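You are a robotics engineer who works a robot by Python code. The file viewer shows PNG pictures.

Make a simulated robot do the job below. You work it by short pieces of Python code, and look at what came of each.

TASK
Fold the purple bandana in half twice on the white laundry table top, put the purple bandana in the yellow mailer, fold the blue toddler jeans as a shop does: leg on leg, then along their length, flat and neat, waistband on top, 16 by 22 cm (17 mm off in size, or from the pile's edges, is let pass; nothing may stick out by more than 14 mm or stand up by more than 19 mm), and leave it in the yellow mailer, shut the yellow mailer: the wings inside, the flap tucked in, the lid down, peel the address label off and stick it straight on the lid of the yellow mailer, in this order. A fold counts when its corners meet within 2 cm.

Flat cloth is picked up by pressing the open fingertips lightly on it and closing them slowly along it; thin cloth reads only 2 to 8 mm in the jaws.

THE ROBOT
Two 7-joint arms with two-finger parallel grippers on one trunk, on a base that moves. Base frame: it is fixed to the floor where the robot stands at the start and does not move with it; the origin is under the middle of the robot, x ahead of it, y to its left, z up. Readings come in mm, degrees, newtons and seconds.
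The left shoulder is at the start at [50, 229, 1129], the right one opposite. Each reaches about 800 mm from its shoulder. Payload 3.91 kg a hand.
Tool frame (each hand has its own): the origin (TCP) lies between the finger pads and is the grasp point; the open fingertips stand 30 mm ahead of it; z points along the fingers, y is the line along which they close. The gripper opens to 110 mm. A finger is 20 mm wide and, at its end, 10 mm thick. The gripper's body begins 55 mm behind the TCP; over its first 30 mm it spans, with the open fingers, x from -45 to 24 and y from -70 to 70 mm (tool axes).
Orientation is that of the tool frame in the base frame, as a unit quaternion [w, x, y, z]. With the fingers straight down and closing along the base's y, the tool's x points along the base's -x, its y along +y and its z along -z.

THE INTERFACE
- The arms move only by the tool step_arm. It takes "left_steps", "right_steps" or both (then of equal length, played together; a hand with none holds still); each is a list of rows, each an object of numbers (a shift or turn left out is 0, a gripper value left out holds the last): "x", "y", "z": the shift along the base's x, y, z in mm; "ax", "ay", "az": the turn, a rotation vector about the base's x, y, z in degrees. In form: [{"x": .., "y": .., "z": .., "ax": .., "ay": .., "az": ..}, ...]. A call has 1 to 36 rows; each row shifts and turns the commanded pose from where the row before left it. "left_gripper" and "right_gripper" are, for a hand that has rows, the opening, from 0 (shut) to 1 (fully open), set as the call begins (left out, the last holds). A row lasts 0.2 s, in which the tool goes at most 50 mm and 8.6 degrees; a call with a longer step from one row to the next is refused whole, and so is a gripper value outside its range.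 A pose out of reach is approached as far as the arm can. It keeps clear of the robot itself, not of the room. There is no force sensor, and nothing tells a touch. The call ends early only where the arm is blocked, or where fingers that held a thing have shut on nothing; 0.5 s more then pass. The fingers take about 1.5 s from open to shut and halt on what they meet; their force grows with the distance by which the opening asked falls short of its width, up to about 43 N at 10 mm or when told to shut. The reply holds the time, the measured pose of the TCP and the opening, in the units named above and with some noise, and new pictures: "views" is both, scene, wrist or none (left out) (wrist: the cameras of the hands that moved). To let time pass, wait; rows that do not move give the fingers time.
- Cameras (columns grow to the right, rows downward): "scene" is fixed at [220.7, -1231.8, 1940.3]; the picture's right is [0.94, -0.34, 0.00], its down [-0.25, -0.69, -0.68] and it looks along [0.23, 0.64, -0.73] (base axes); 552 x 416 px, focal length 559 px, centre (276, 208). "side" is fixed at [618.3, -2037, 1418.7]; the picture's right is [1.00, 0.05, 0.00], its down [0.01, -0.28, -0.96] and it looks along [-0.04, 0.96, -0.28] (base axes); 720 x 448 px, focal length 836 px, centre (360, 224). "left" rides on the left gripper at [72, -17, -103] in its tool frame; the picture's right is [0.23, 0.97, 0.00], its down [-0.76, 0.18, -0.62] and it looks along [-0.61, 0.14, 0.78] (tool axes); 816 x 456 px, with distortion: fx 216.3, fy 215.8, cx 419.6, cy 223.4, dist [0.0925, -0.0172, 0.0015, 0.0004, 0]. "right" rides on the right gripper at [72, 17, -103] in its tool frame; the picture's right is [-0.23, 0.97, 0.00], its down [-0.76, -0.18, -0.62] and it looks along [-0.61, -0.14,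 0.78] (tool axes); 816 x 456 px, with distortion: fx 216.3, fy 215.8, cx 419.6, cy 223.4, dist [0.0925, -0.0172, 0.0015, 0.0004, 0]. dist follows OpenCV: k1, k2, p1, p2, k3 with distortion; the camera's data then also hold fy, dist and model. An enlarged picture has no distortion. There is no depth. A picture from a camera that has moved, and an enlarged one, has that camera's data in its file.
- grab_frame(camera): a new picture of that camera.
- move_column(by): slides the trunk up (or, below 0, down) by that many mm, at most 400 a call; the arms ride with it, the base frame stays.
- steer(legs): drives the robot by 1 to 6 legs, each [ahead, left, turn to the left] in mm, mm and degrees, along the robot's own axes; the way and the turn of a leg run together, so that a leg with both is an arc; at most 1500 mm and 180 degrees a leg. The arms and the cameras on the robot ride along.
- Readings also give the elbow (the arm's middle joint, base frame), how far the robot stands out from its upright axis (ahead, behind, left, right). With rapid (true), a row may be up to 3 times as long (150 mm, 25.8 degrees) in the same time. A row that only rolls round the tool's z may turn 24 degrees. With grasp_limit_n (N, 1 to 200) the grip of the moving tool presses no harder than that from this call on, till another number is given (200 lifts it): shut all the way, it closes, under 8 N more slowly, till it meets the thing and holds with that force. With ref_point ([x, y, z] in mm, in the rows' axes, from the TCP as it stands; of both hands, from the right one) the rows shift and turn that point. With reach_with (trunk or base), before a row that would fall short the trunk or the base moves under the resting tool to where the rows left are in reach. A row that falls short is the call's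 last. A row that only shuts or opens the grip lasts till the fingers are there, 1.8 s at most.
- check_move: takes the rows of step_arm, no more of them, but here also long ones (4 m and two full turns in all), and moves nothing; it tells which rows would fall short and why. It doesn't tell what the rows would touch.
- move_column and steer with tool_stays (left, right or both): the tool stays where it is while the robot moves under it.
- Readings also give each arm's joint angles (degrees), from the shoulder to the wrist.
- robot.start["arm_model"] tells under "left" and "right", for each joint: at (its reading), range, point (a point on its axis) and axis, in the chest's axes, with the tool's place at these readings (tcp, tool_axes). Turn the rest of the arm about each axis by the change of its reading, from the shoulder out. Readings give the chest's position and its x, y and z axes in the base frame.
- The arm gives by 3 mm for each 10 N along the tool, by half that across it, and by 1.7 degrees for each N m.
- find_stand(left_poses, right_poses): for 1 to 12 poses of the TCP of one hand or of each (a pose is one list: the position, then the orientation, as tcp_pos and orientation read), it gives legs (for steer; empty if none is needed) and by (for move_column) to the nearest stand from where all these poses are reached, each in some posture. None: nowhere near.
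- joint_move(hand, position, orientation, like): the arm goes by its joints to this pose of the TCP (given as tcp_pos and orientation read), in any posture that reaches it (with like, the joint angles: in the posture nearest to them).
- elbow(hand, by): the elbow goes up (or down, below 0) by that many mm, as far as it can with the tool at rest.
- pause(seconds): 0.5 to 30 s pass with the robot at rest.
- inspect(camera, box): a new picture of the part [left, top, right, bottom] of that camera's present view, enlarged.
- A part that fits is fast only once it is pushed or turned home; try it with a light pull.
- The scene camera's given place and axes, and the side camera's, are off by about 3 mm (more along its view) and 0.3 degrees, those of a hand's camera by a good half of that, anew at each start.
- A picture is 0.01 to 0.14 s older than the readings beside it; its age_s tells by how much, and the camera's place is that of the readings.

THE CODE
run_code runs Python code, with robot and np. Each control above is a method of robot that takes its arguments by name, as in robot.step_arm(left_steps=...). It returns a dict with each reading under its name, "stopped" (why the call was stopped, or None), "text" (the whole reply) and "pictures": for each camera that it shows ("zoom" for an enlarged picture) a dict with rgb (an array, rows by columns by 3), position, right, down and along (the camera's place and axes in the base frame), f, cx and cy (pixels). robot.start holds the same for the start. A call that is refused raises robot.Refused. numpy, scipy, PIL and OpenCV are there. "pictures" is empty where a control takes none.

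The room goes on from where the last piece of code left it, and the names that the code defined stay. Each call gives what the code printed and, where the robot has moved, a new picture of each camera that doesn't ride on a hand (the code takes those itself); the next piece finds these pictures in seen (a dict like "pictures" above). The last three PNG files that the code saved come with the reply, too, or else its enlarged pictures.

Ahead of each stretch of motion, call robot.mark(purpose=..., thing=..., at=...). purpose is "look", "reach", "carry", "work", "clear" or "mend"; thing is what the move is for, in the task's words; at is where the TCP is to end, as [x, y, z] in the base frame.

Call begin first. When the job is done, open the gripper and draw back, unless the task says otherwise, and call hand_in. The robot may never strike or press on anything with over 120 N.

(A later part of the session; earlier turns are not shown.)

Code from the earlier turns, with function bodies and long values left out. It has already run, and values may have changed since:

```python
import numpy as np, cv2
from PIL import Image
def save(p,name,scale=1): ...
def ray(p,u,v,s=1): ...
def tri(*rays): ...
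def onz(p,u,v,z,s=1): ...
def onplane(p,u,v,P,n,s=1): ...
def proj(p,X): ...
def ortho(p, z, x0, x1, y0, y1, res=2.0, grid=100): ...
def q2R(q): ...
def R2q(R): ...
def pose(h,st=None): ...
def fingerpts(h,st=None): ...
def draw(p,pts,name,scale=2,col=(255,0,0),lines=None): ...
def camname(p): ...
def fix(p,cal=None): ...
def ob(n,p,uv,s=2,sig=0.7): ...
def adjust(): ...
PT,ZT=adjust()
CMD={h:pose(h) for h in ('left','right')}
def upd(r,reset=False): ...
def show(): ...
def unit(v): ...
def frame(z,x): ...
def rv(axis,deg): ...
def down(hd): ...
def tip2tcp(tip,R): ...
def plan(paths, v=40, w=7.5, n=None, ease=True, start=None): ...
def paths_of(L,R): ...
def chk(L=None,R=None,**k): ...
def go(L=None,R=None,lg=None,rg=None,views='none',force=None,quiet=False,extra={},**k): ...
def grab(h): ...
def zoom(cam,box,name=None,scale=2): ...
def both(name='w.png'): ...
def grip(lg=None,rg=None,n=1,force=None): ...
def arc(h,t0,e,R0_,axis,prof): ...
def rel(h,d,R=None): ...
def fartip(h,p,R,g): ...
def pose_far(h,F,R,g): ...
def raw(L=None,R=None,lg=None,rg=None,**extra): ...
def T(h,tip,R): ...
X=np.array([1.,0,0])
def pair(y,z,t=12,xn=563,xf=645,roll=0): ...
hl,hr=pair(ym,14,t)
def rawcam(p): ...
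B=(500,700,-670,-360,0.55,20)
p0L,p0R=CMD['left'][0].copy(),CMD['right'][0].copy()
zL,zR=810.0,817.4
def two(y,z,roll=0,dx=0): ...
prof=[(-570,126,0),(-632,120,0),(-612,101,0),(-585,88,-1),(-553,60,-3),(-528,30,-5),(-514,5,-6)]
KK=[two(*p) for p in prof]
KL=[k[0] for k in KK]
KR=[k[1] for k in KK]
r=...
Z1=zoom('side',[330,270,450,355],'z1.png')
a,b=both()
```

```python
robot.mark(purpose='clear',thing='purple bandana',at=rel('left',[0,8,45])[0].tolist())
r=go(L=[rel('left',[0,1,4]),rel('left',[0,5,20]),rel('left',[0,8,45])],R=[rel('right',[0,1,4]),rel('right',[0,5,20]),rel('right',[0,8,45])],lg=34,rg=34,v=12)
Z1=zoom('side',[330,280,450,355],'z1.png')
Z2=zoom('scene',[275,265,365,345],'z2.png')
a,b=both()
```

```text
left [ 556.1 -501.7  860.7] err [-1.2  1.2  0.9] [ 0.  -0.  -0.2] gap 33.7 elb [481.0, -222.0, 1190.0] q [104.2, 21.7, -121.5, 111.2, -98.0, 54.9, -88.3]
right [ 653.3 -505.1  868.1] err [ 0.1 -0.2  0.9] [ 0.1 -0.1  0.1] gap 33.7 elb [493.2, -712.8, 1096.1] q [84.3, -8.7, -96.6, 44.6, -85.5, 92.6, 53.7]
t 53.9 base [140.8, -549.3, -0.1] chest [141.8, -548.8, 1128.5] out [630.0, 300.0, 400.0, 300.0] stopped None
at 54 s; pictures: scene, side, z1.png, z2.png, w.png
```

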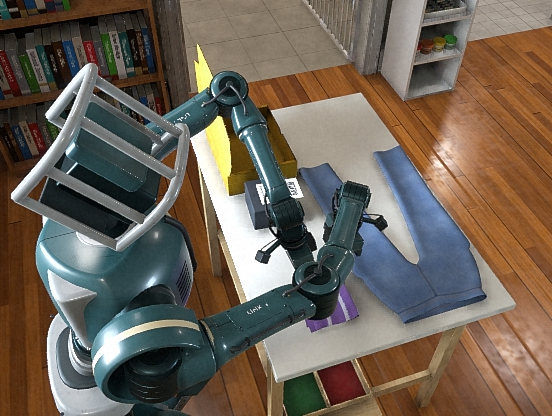

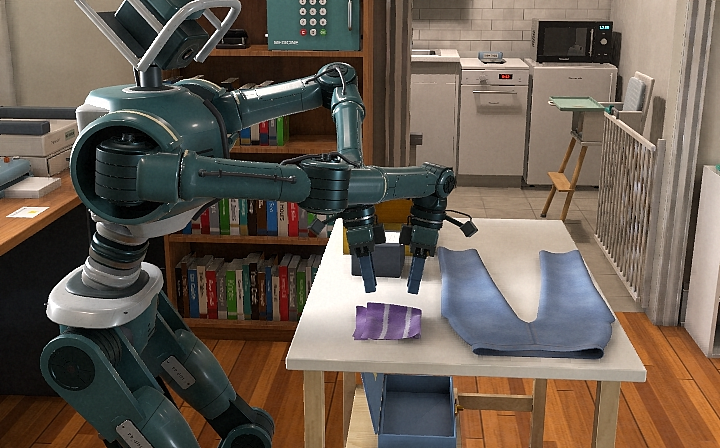

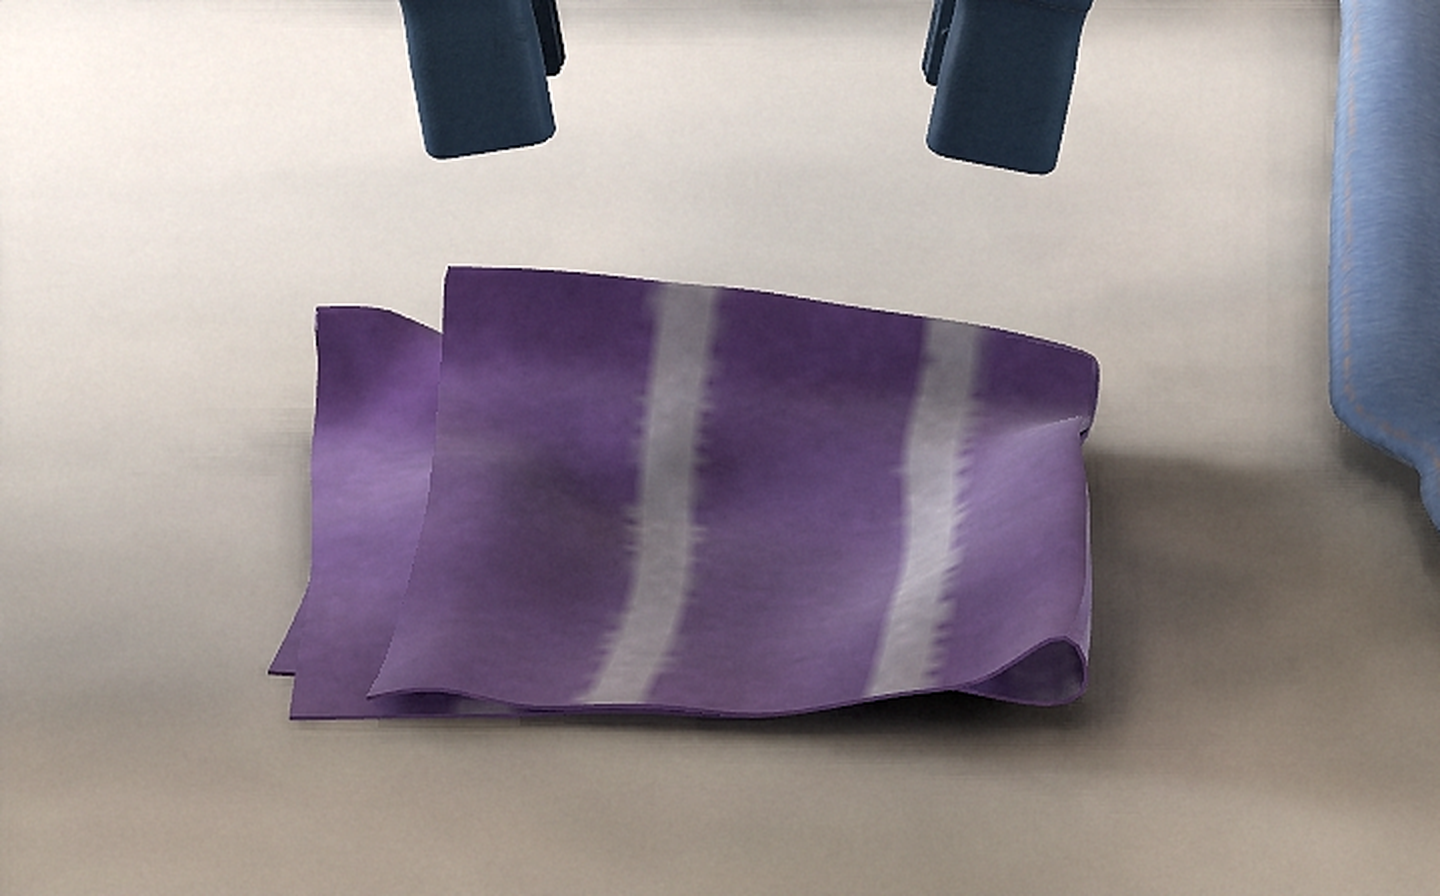

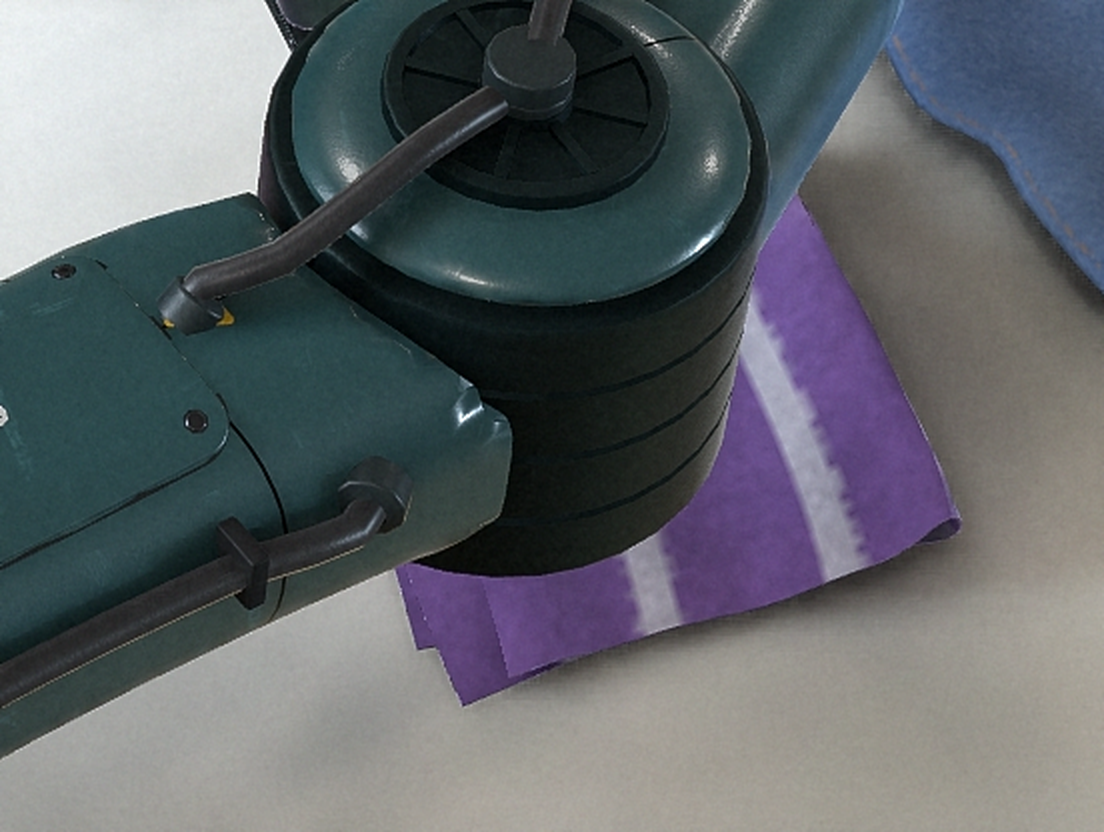

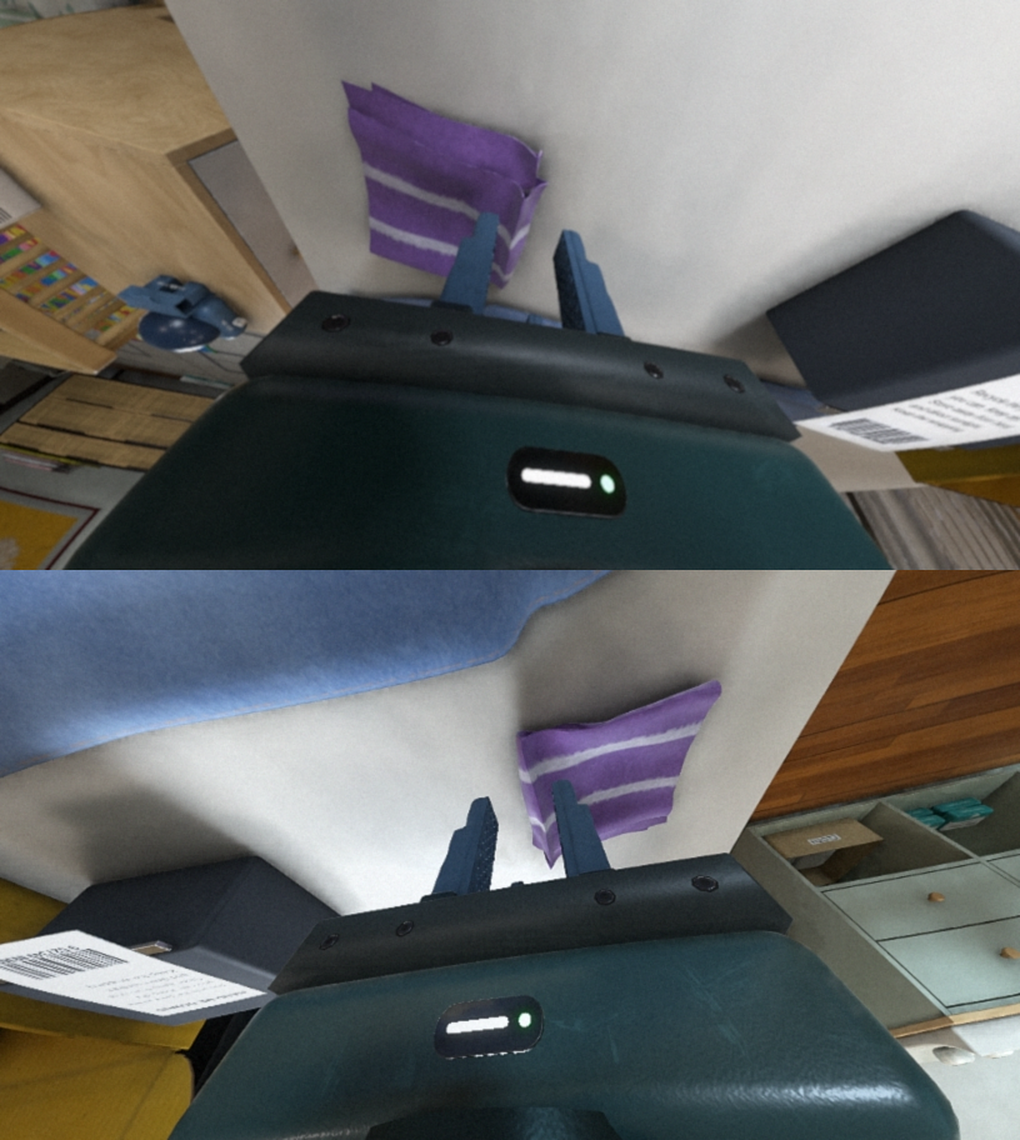

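```python
A_=tri(ray(Z1,268,673,2),ray(Z2,417,649,2)); C_=tri(ray(Z1,290,719,2),ray(Z2,464,706,2)); D_=tri(ray(Z1,368,696,2),ray(Z2,509,678,2))
print(A_,C_,D_); print(np.linalg.norm(A_[0]-C_[0]),np.linalg.norm(A_[0]-D_[0]),np.linalg.norm(D_[0]-C_[0]))
Z3=zoom('left',[255,45,465,240],'z3.png',1.6)
Z4=zoom('side',[345,315,385,345],'z4.png',2)
Z5=zoom('right',[390,70,600,250],'z5.png',1.6)
```

```text
(array([ 531.4, -610.1,  778.6]), [0.2, 0.2]) (array([ 535.9, -627.4,  778.7]), [0.2, 0.2]) (array([ 547.5, -625.8,  782. ]), [0.1, 0.1])
17.875961512601172 22.74335067662631 12.165936051122424
at 54 s; pictures: z3.png, z4.png, z5.png
```

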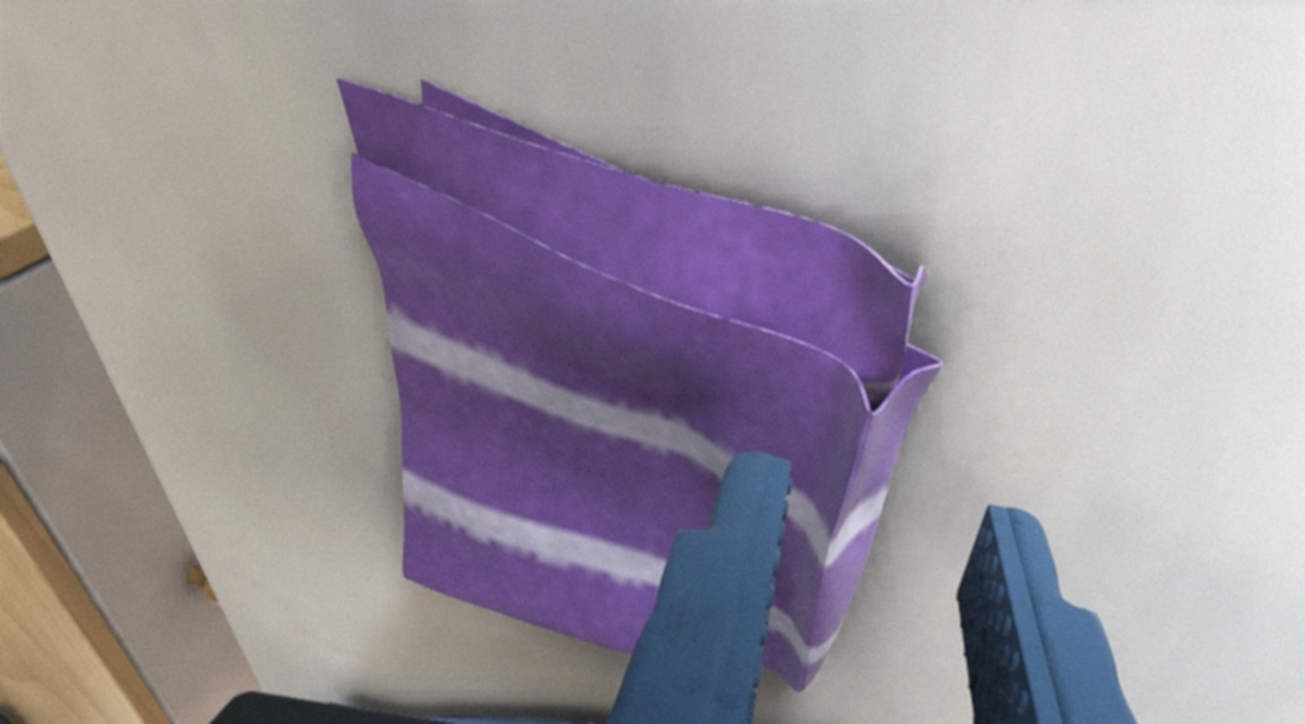

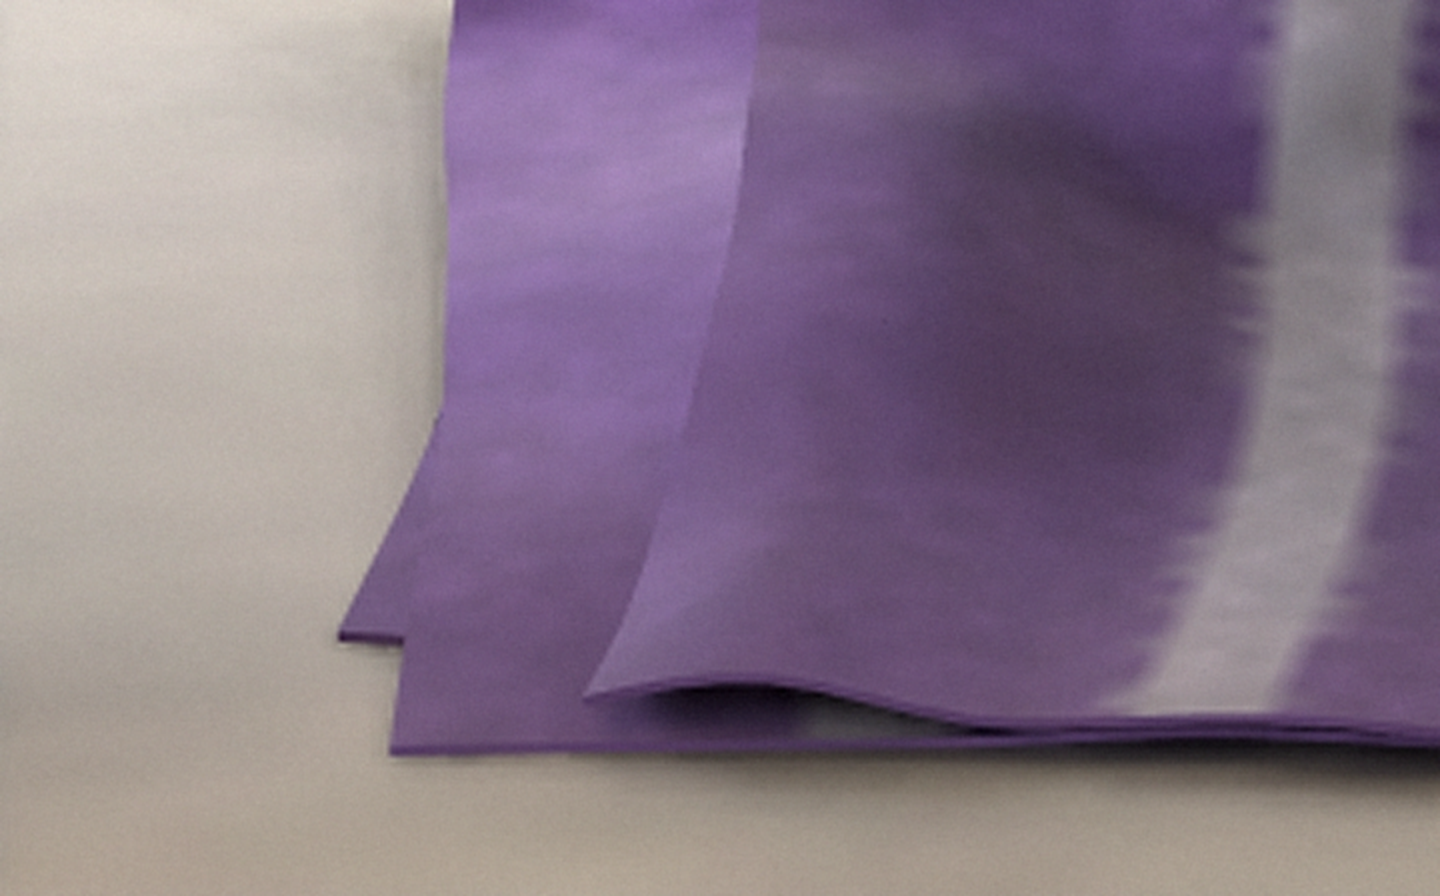

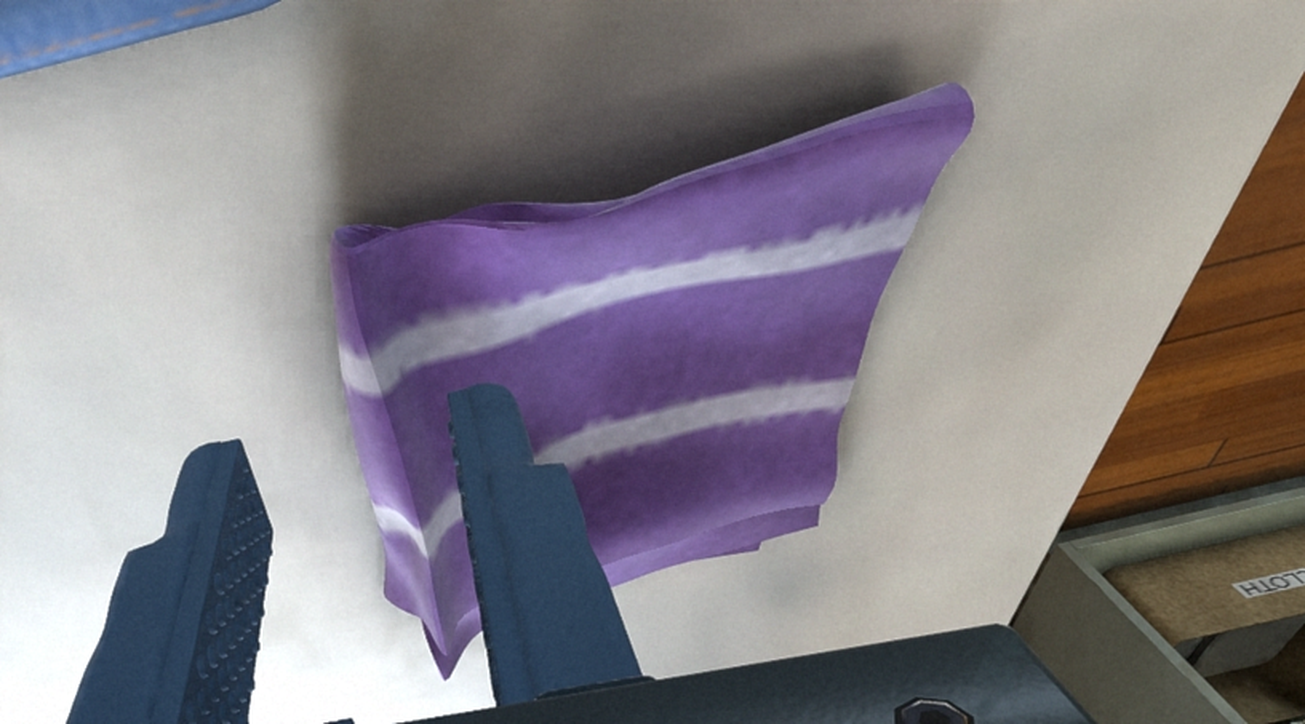

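```python
c_out=tri(ray(Z1,448,268,2),ray(Z3,873,412,1.6)); c_in=tri(ray(Z1,317,308,2),ray(Z3,910,285,1.6)); print(c_out,c_in)
print('right cam', tri(ray(Z1,448,268,2),ray(Z5,446,680,1.6)))
print('crest2 outer',onplane(Z3,941,362,c_out[0],X,1.6),'inner',onplane(Z3,922,267,c_in[0],X,1.6))
print('stripe1 crest',tri(ray(Z1,690,285,2),ray(Z3,829,553,1.6)),'stripe2 crest',tri(ray(Z1,952,322,2),ray(Z3,808,655,1.6)))
print('stripe1 crest2',tri(ray(Z3,884,497,1.6),ray(Z5,378,515,1.6)),'stripe2 crest2',tri(ray(Z3,836,637,1.6),ray(Z5,340,360,1.6)))
print('far end',tri(ray(Z1,1098,362,2),ray(Z3,802,688,1.6)))
print('corners',tri(ray(Z1,268,673,2),ray(Z3,422,80,1.6)),tri(ray(Z1,290,719,2),ray(Z3,338,79,1.6)),tri(ray(Z1,368,696,2),ray(Z3,352,153,1.6)))
for (u,v) in [(873,412),(860,378),(830,352),(780,335),(700,312),(905,375),(925,365),(941,362),(925,350),(908,345)]: print(onplane(Z3,u,v,c_out[0],X,1.6))
```

```text
(array([ 554.6, -511.4,  806.6]), [0.6, 0.6]) (array([ 532.5, -510.6,  798.6]), [1.1, 1.1])
right cam (array([ 553.9, -515.6,  810.8]), [2.4, 2.4])
crest2 outer [ 554.6 -499.9  778.3] inner [ 532.5 -509.5  786.6]
stripe1 crest (array([ 594.5, -513.1,  805.2]), [0.4, 0.4]) stripe2 crest (array([ 637.6, -512.1,  799.3]), [0.2, 0.2])
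stripe1 crest2 (array([ 589.8, -506.2,  784.1]), [2.5, 2.5]) stripe2 crest2 (array([ 638.9, -508. ,  788.3]), [2.2, 2.2])
far end (array([ 661.4, -511.3,  792.1]), [0.6, 0.6])
corners (array([ 530.2, -610.8,  778.4]), [1.1, 1.1]) (array([ 534.6, -627.8,  778.4]), [1.2, 1.2]) (array([ 546.4, -626.1,  781.7]), [1.3, 1.3])
[ 554.6 -511.5  805.5]
[ 554.6 -516.   794.4]
[ 554.6 -523.7  787.6]
[ 554.6 -534.9  786.5]
[ 554.6 -552.3  786.6]
[ 554.6 -507.   788.1]
[ 554.6 -503.3  781.6]
[ 554.6 -499.9  778.3]
[ 554.6 -503.9  775.1]
[ 554.6 -507.9  775.1]
at 54 s; pictures: none, as the robot has not moved
```

```python
KL,KR=two(-512,9.0); KR=(KR[0]+[0,2,-2.5],KR[1])
robot.mark(purpose='mend',thing='purple bandana',at=KL[0].tolist())
r=go(L=[(KL[0]+[0,1,22],KL[1]),KL],R=[(KR[0]+[0,1,22],KR[1]),KR],v=20)
r=grip(0,0)
Z1=zoom('side',[330,280,450,355],'z1.png')
Z3=zoom('left',[255,45,465,240],'z3.png',1.6)
Z5=zoom('right',[390,70,600,250],'z5.png',1.6)
```

```text
left [ 556.8 -511.1  819.3] err [-0.5  0.9  0.3] [ 0.1  0.1 -0.1] gap 33.7 elb [494.0, -260.0, 1169.0] q [99.7, 14.4, -124.1, 105.3, -100.3, 57.4, -86.0]
right [ 652.9 -511.7  824.5] err [-0.3  0.3  0.6] [ 0.1 -0.   0.2] gap 33.7 elb [493.0, -735.1, 1070.1] q [79.5, -4.4, -96.2, 47.8, -86.3, 85.0, 51.8]
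t 55.2 base [140.8, -549.3, -0.1] chest [141.8, -548.8, 1128.5] out [630.0, 300.0, 360.0, 300.0] stopped None
left [ 557.  -511.4  819.9] err [-0.3  0.6  0.9] [ 0.1  0.  -0.1] gap 2.4 elb [494.0, -260.0, 1169.0] q [99.8, 14.4, -124.1, 105.3, -100.3, 57.4, -86.0]
right [ 653.1 -511.9  825. ] err [-0.1  0.1  1.1] [ 0.1 -0.   0.2] gap 2.0 elb [493.0, -735.1, 1070.1] q [79.5, -4.5, -96.2, 47.7, -86.2, 85.1, 51.7]
t 56.2 base [140.8, -549.3, -0.1] chest [141.5, -548.8, 1128.5] out [630.0, 300.0, 360.0, 300.0] stopped None
at 56 s; pictures: scene, side, z1.png, z3.png, z5.png
```

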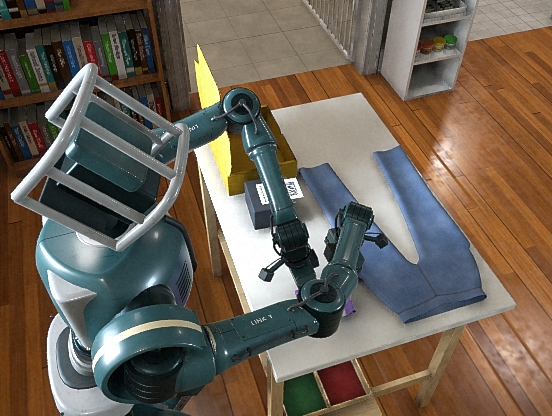

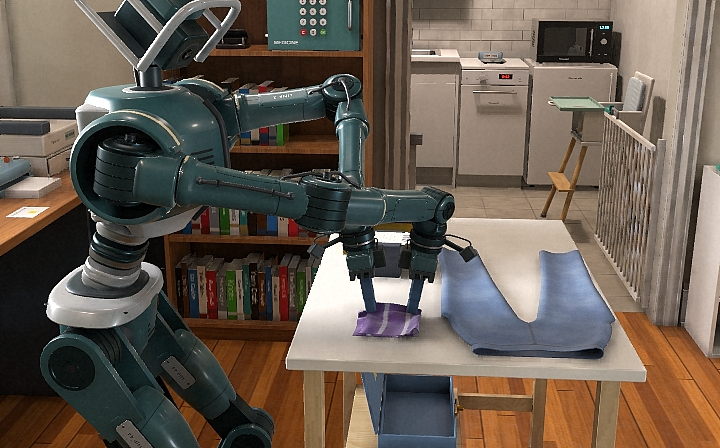

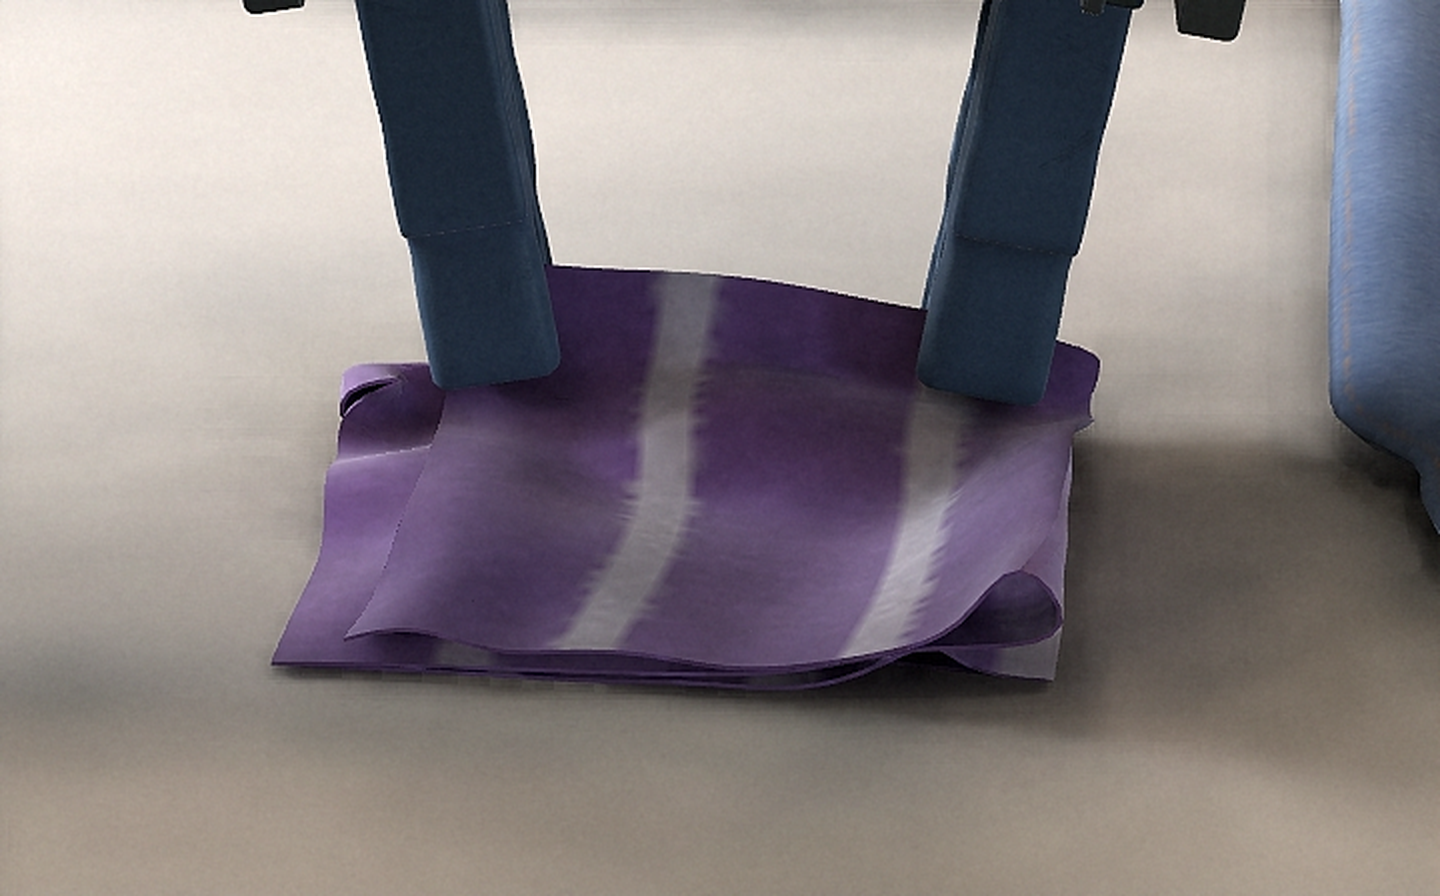

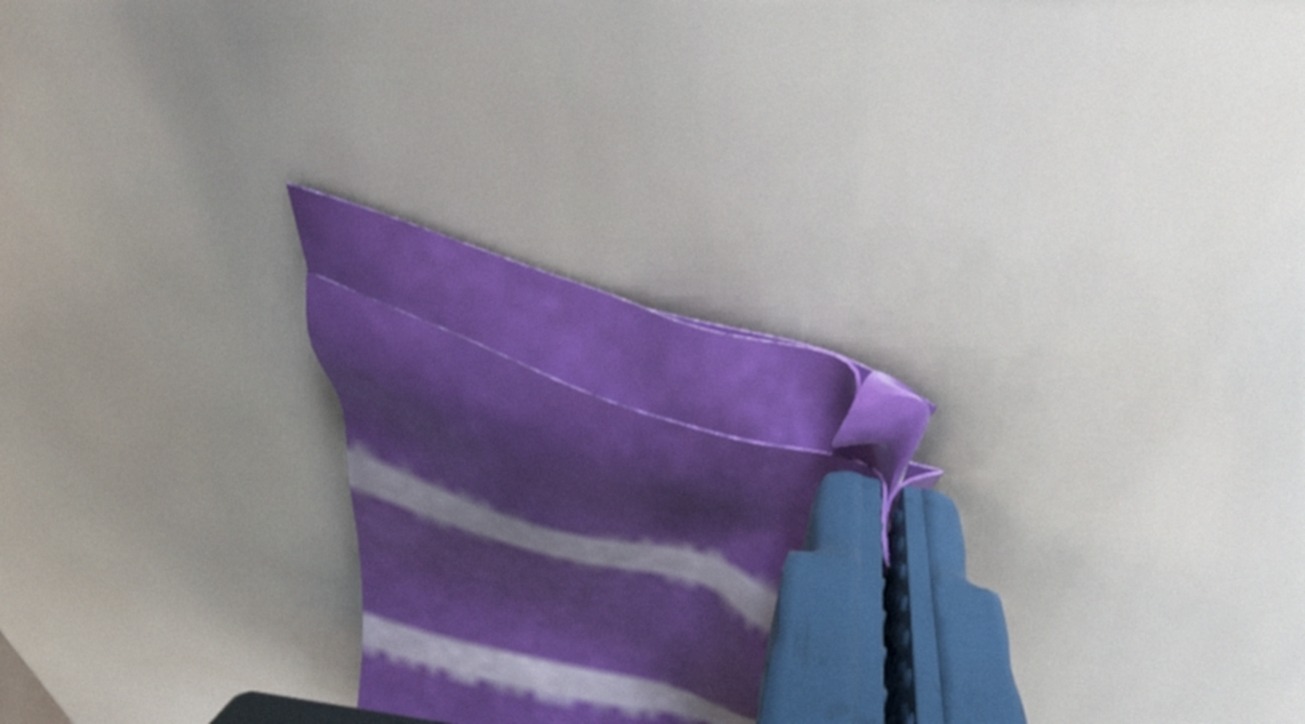

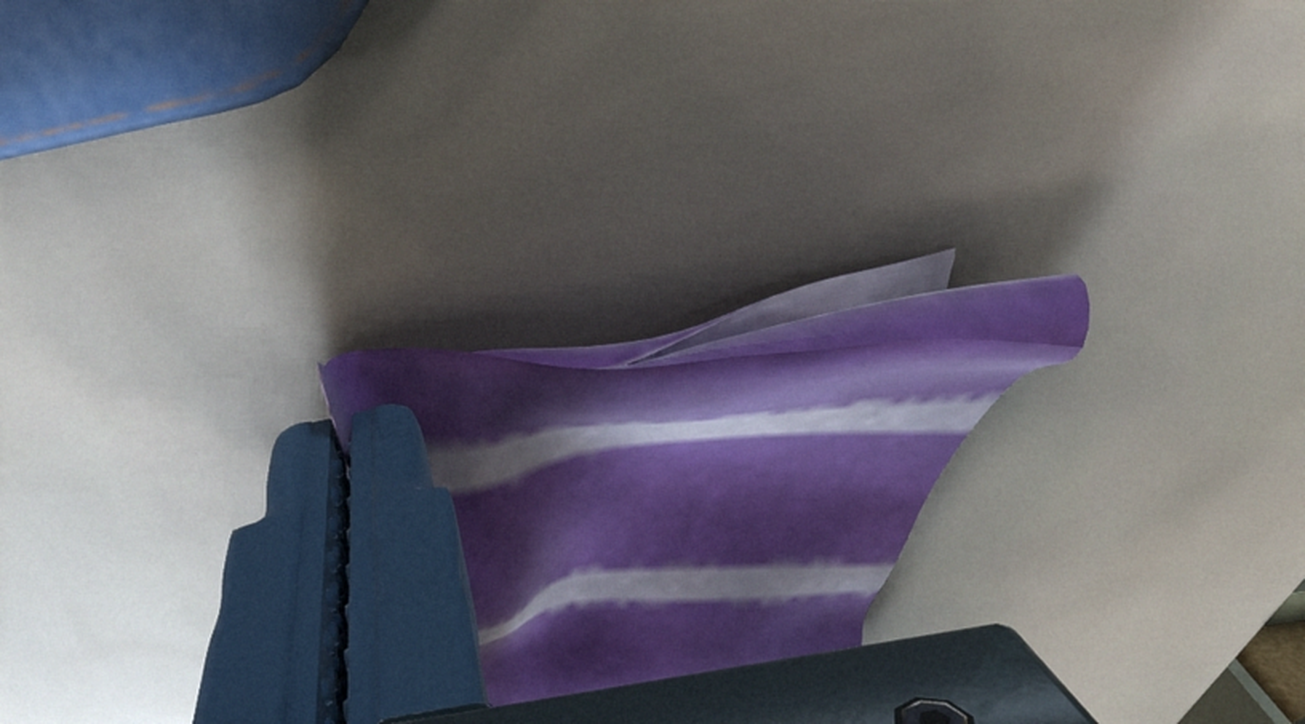

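```python
KK=[two(-503,10,-3),two(-493,7.5,-7)]
KL=[k[0] for k in KK]; KR=[(k[1][0]+[0,2,-2.0],k[1][1]) for k in KK]
robot.mark(purpose='work',thing='purple bandana',at=KL[-1][0].tolist())
r=chk(L=KL,R=KR,v=8)
if 'every row' in r['text']:
    r=go(L=KL,R=KR,v=8)
Z1=zoom('side',[330,280,450,355],'z1.png')
Z3=zoom('left',[255,45,465,240],'z3.png',1.6)
Z5=zoom('right',[390,70,600,250],'z5.png',1.6)
```

```text
5 rows: every row is in reach
left [ 556.6 -489.2  819.1] err [-0.7  0.2  1.8] [-0.  -0.1 -0.1] gap 2.4 elb [482.0, -214.9, 1165.1] q [99.3, 23.0, -124.8, 110.0, -104.7, 50.7, -87.1]
right [ 653.1 -490.2  824.4] err [-0.1 -0.8  1.7] [-0.   0.3 -0.3] gap 2.0 elb [477.9, -674.0, 1070.9] q [79.3, -16.1, -98.9, 31.7, -87.3, 90.2, 49.0]
t 57.4 base [140.8, -549.3, -0.1] chest [141.4, -548.7, 1128.6] out [630.0, 300.0, 400.0, 300.0] stopped None
at 57 s; pictures: scene, side, z1.png, z3.png, z5.png
```

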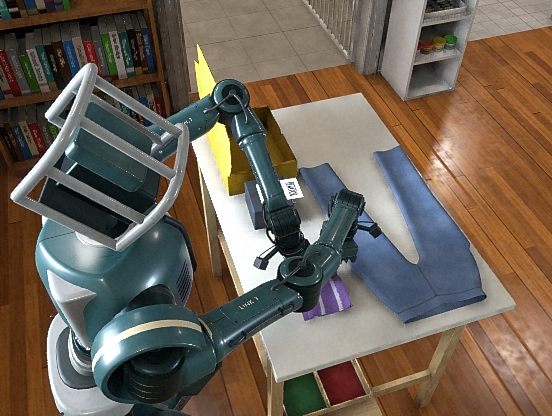

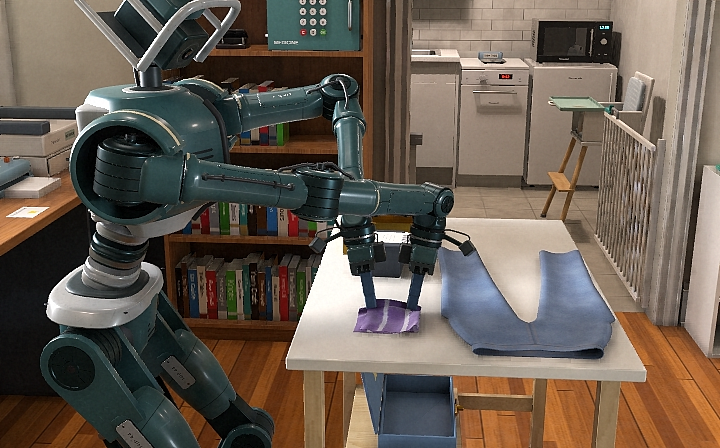

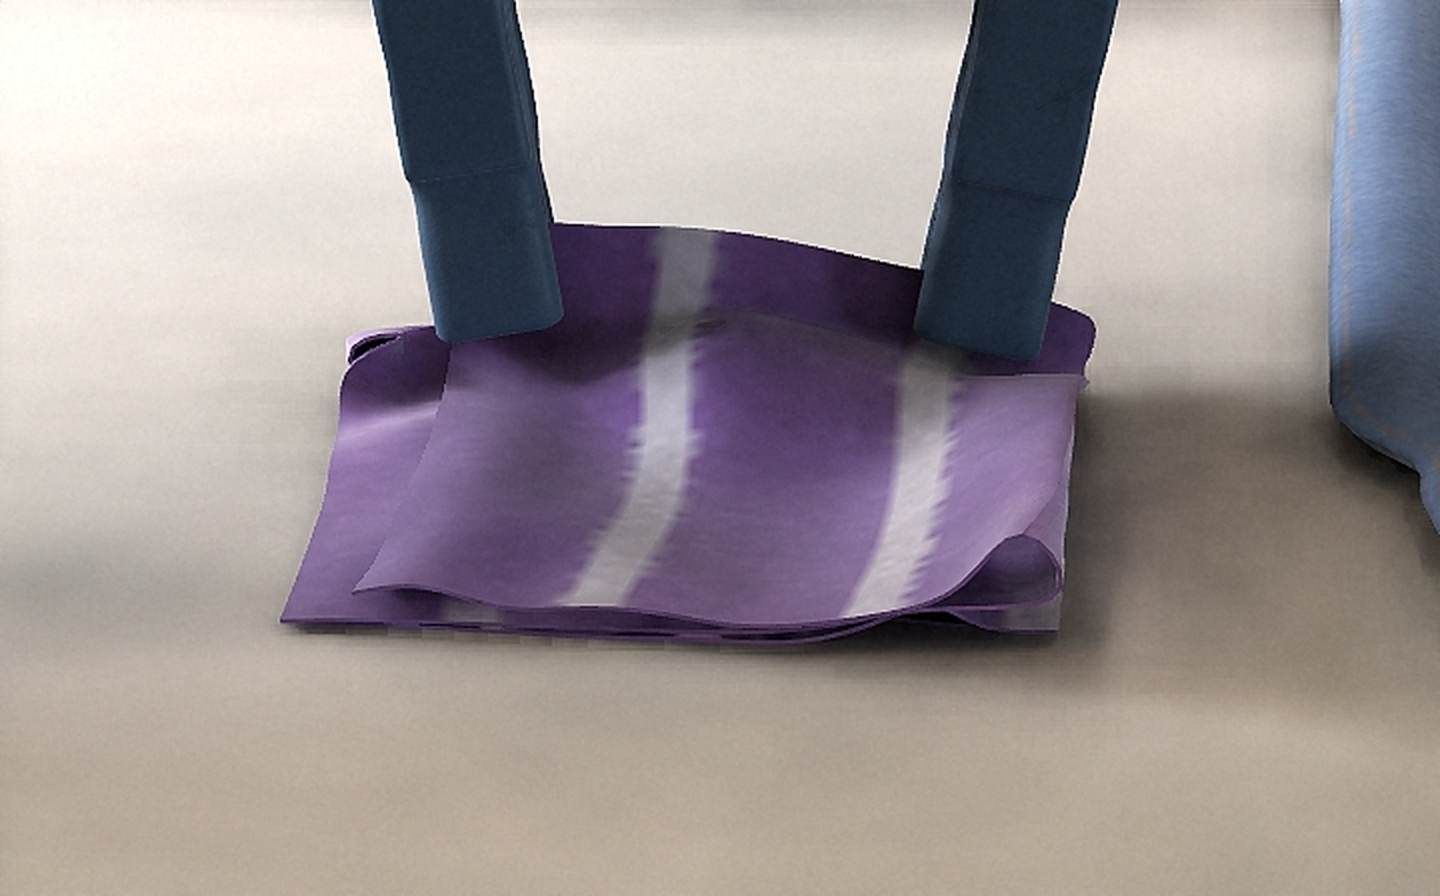

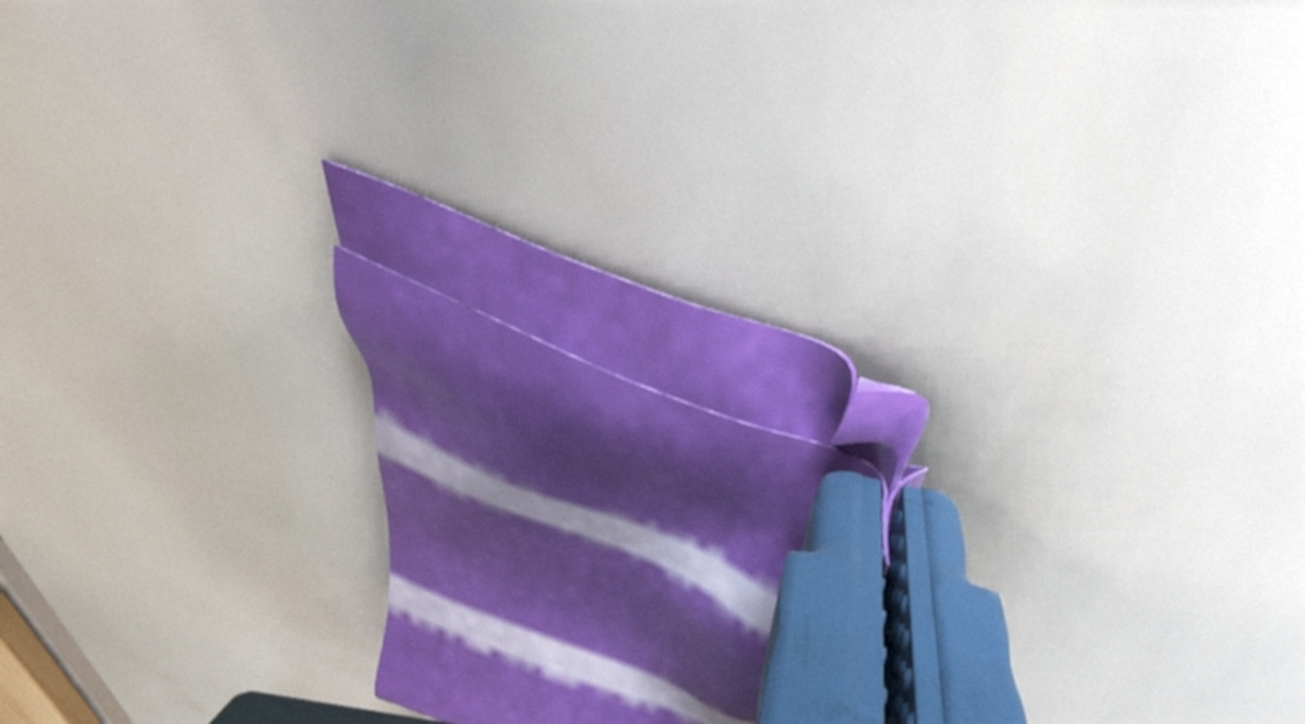

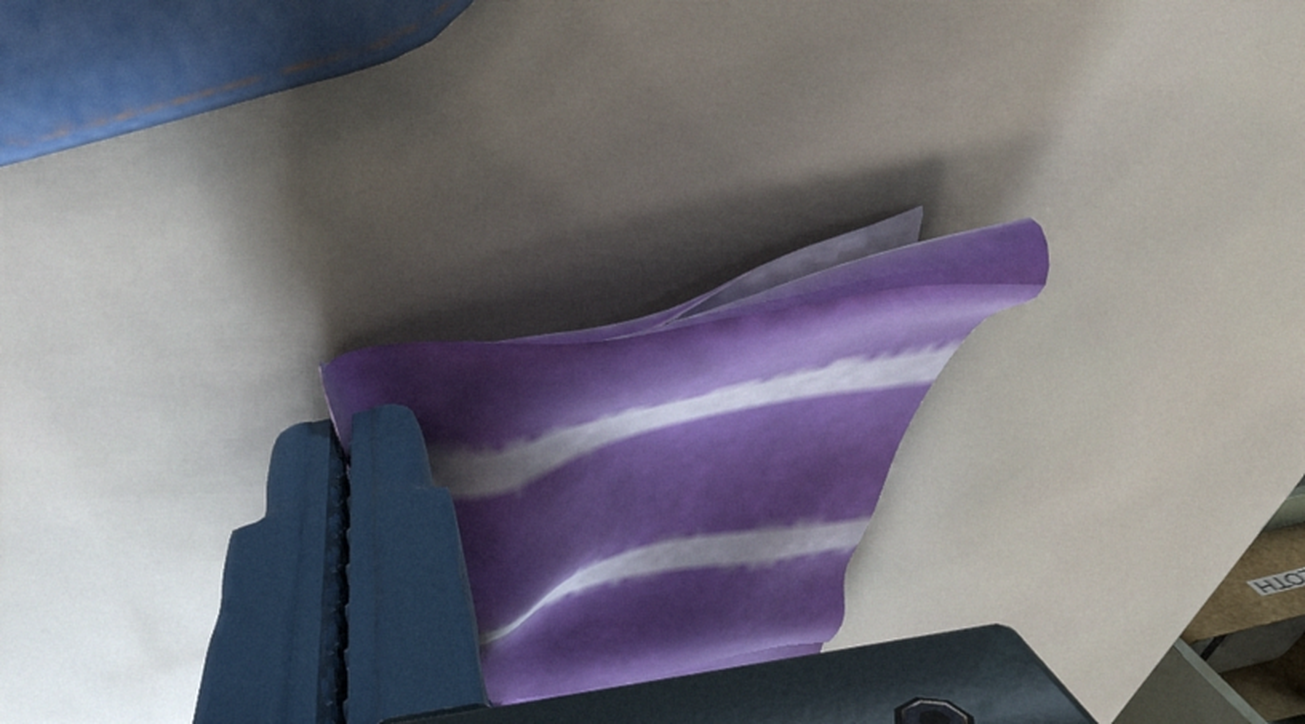

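```python
KK=[two(-490,11,-5),two(-480,20,-2),two(-474,34,0),two(-478,52,0)]
KL=[k[0] for k in KK]; KR=[(k[1][0]+[0,2,-2.0],k[1][1]) for k in KK]
robot.mark(purpose='clear',thing='purple bandana',at=KL[-1][0].tolist())
r=chk(L=KL,R=KR,v=11)
if 'every row' in r['text']:
    r=go(L=KL,R=KR,v=11,lg=22,rg=22)
Z1=zoom('side',[330,280,450,355],'z1.png')
Z2=zoom('scene',[275,250,365,330])
Z3=zoom('left',[255,45,465,240],'z3.png',1.6)
Z5=zoom('right',[390,70,600,250],'z5.png',1.6)
```

```text
7 rows: every row is in reach
left [ 556.4 -476.9  862.7] err [-0.9  1.1  0.7] [-0.3 -0.1 -0.1] gap 22.4 elb [477.0, -221.0, 1202.0] q [106.6, 21.9, -123.8, 112.0, -96.5, 58.4, -89.9]
right [ 653.2 -478.2  867.9] err [-0.  -0.2  0.5] [-0.2 -0.  -0.2] gap 21.8 elb [490.0, -701.9, 1092.1] q [83.3, -10.7, -94.3, 41.7, -84.3, 89.4, 52.3]
t 59.3 base [140.8, -549.3, -0.1] chest [141.8, -548.8, 1128.7] out [630.0, 300.0, 400.0, 300.0] stopped None
at 59 s; pictures: scene, side, z1.png, z3.png, z5.png
```

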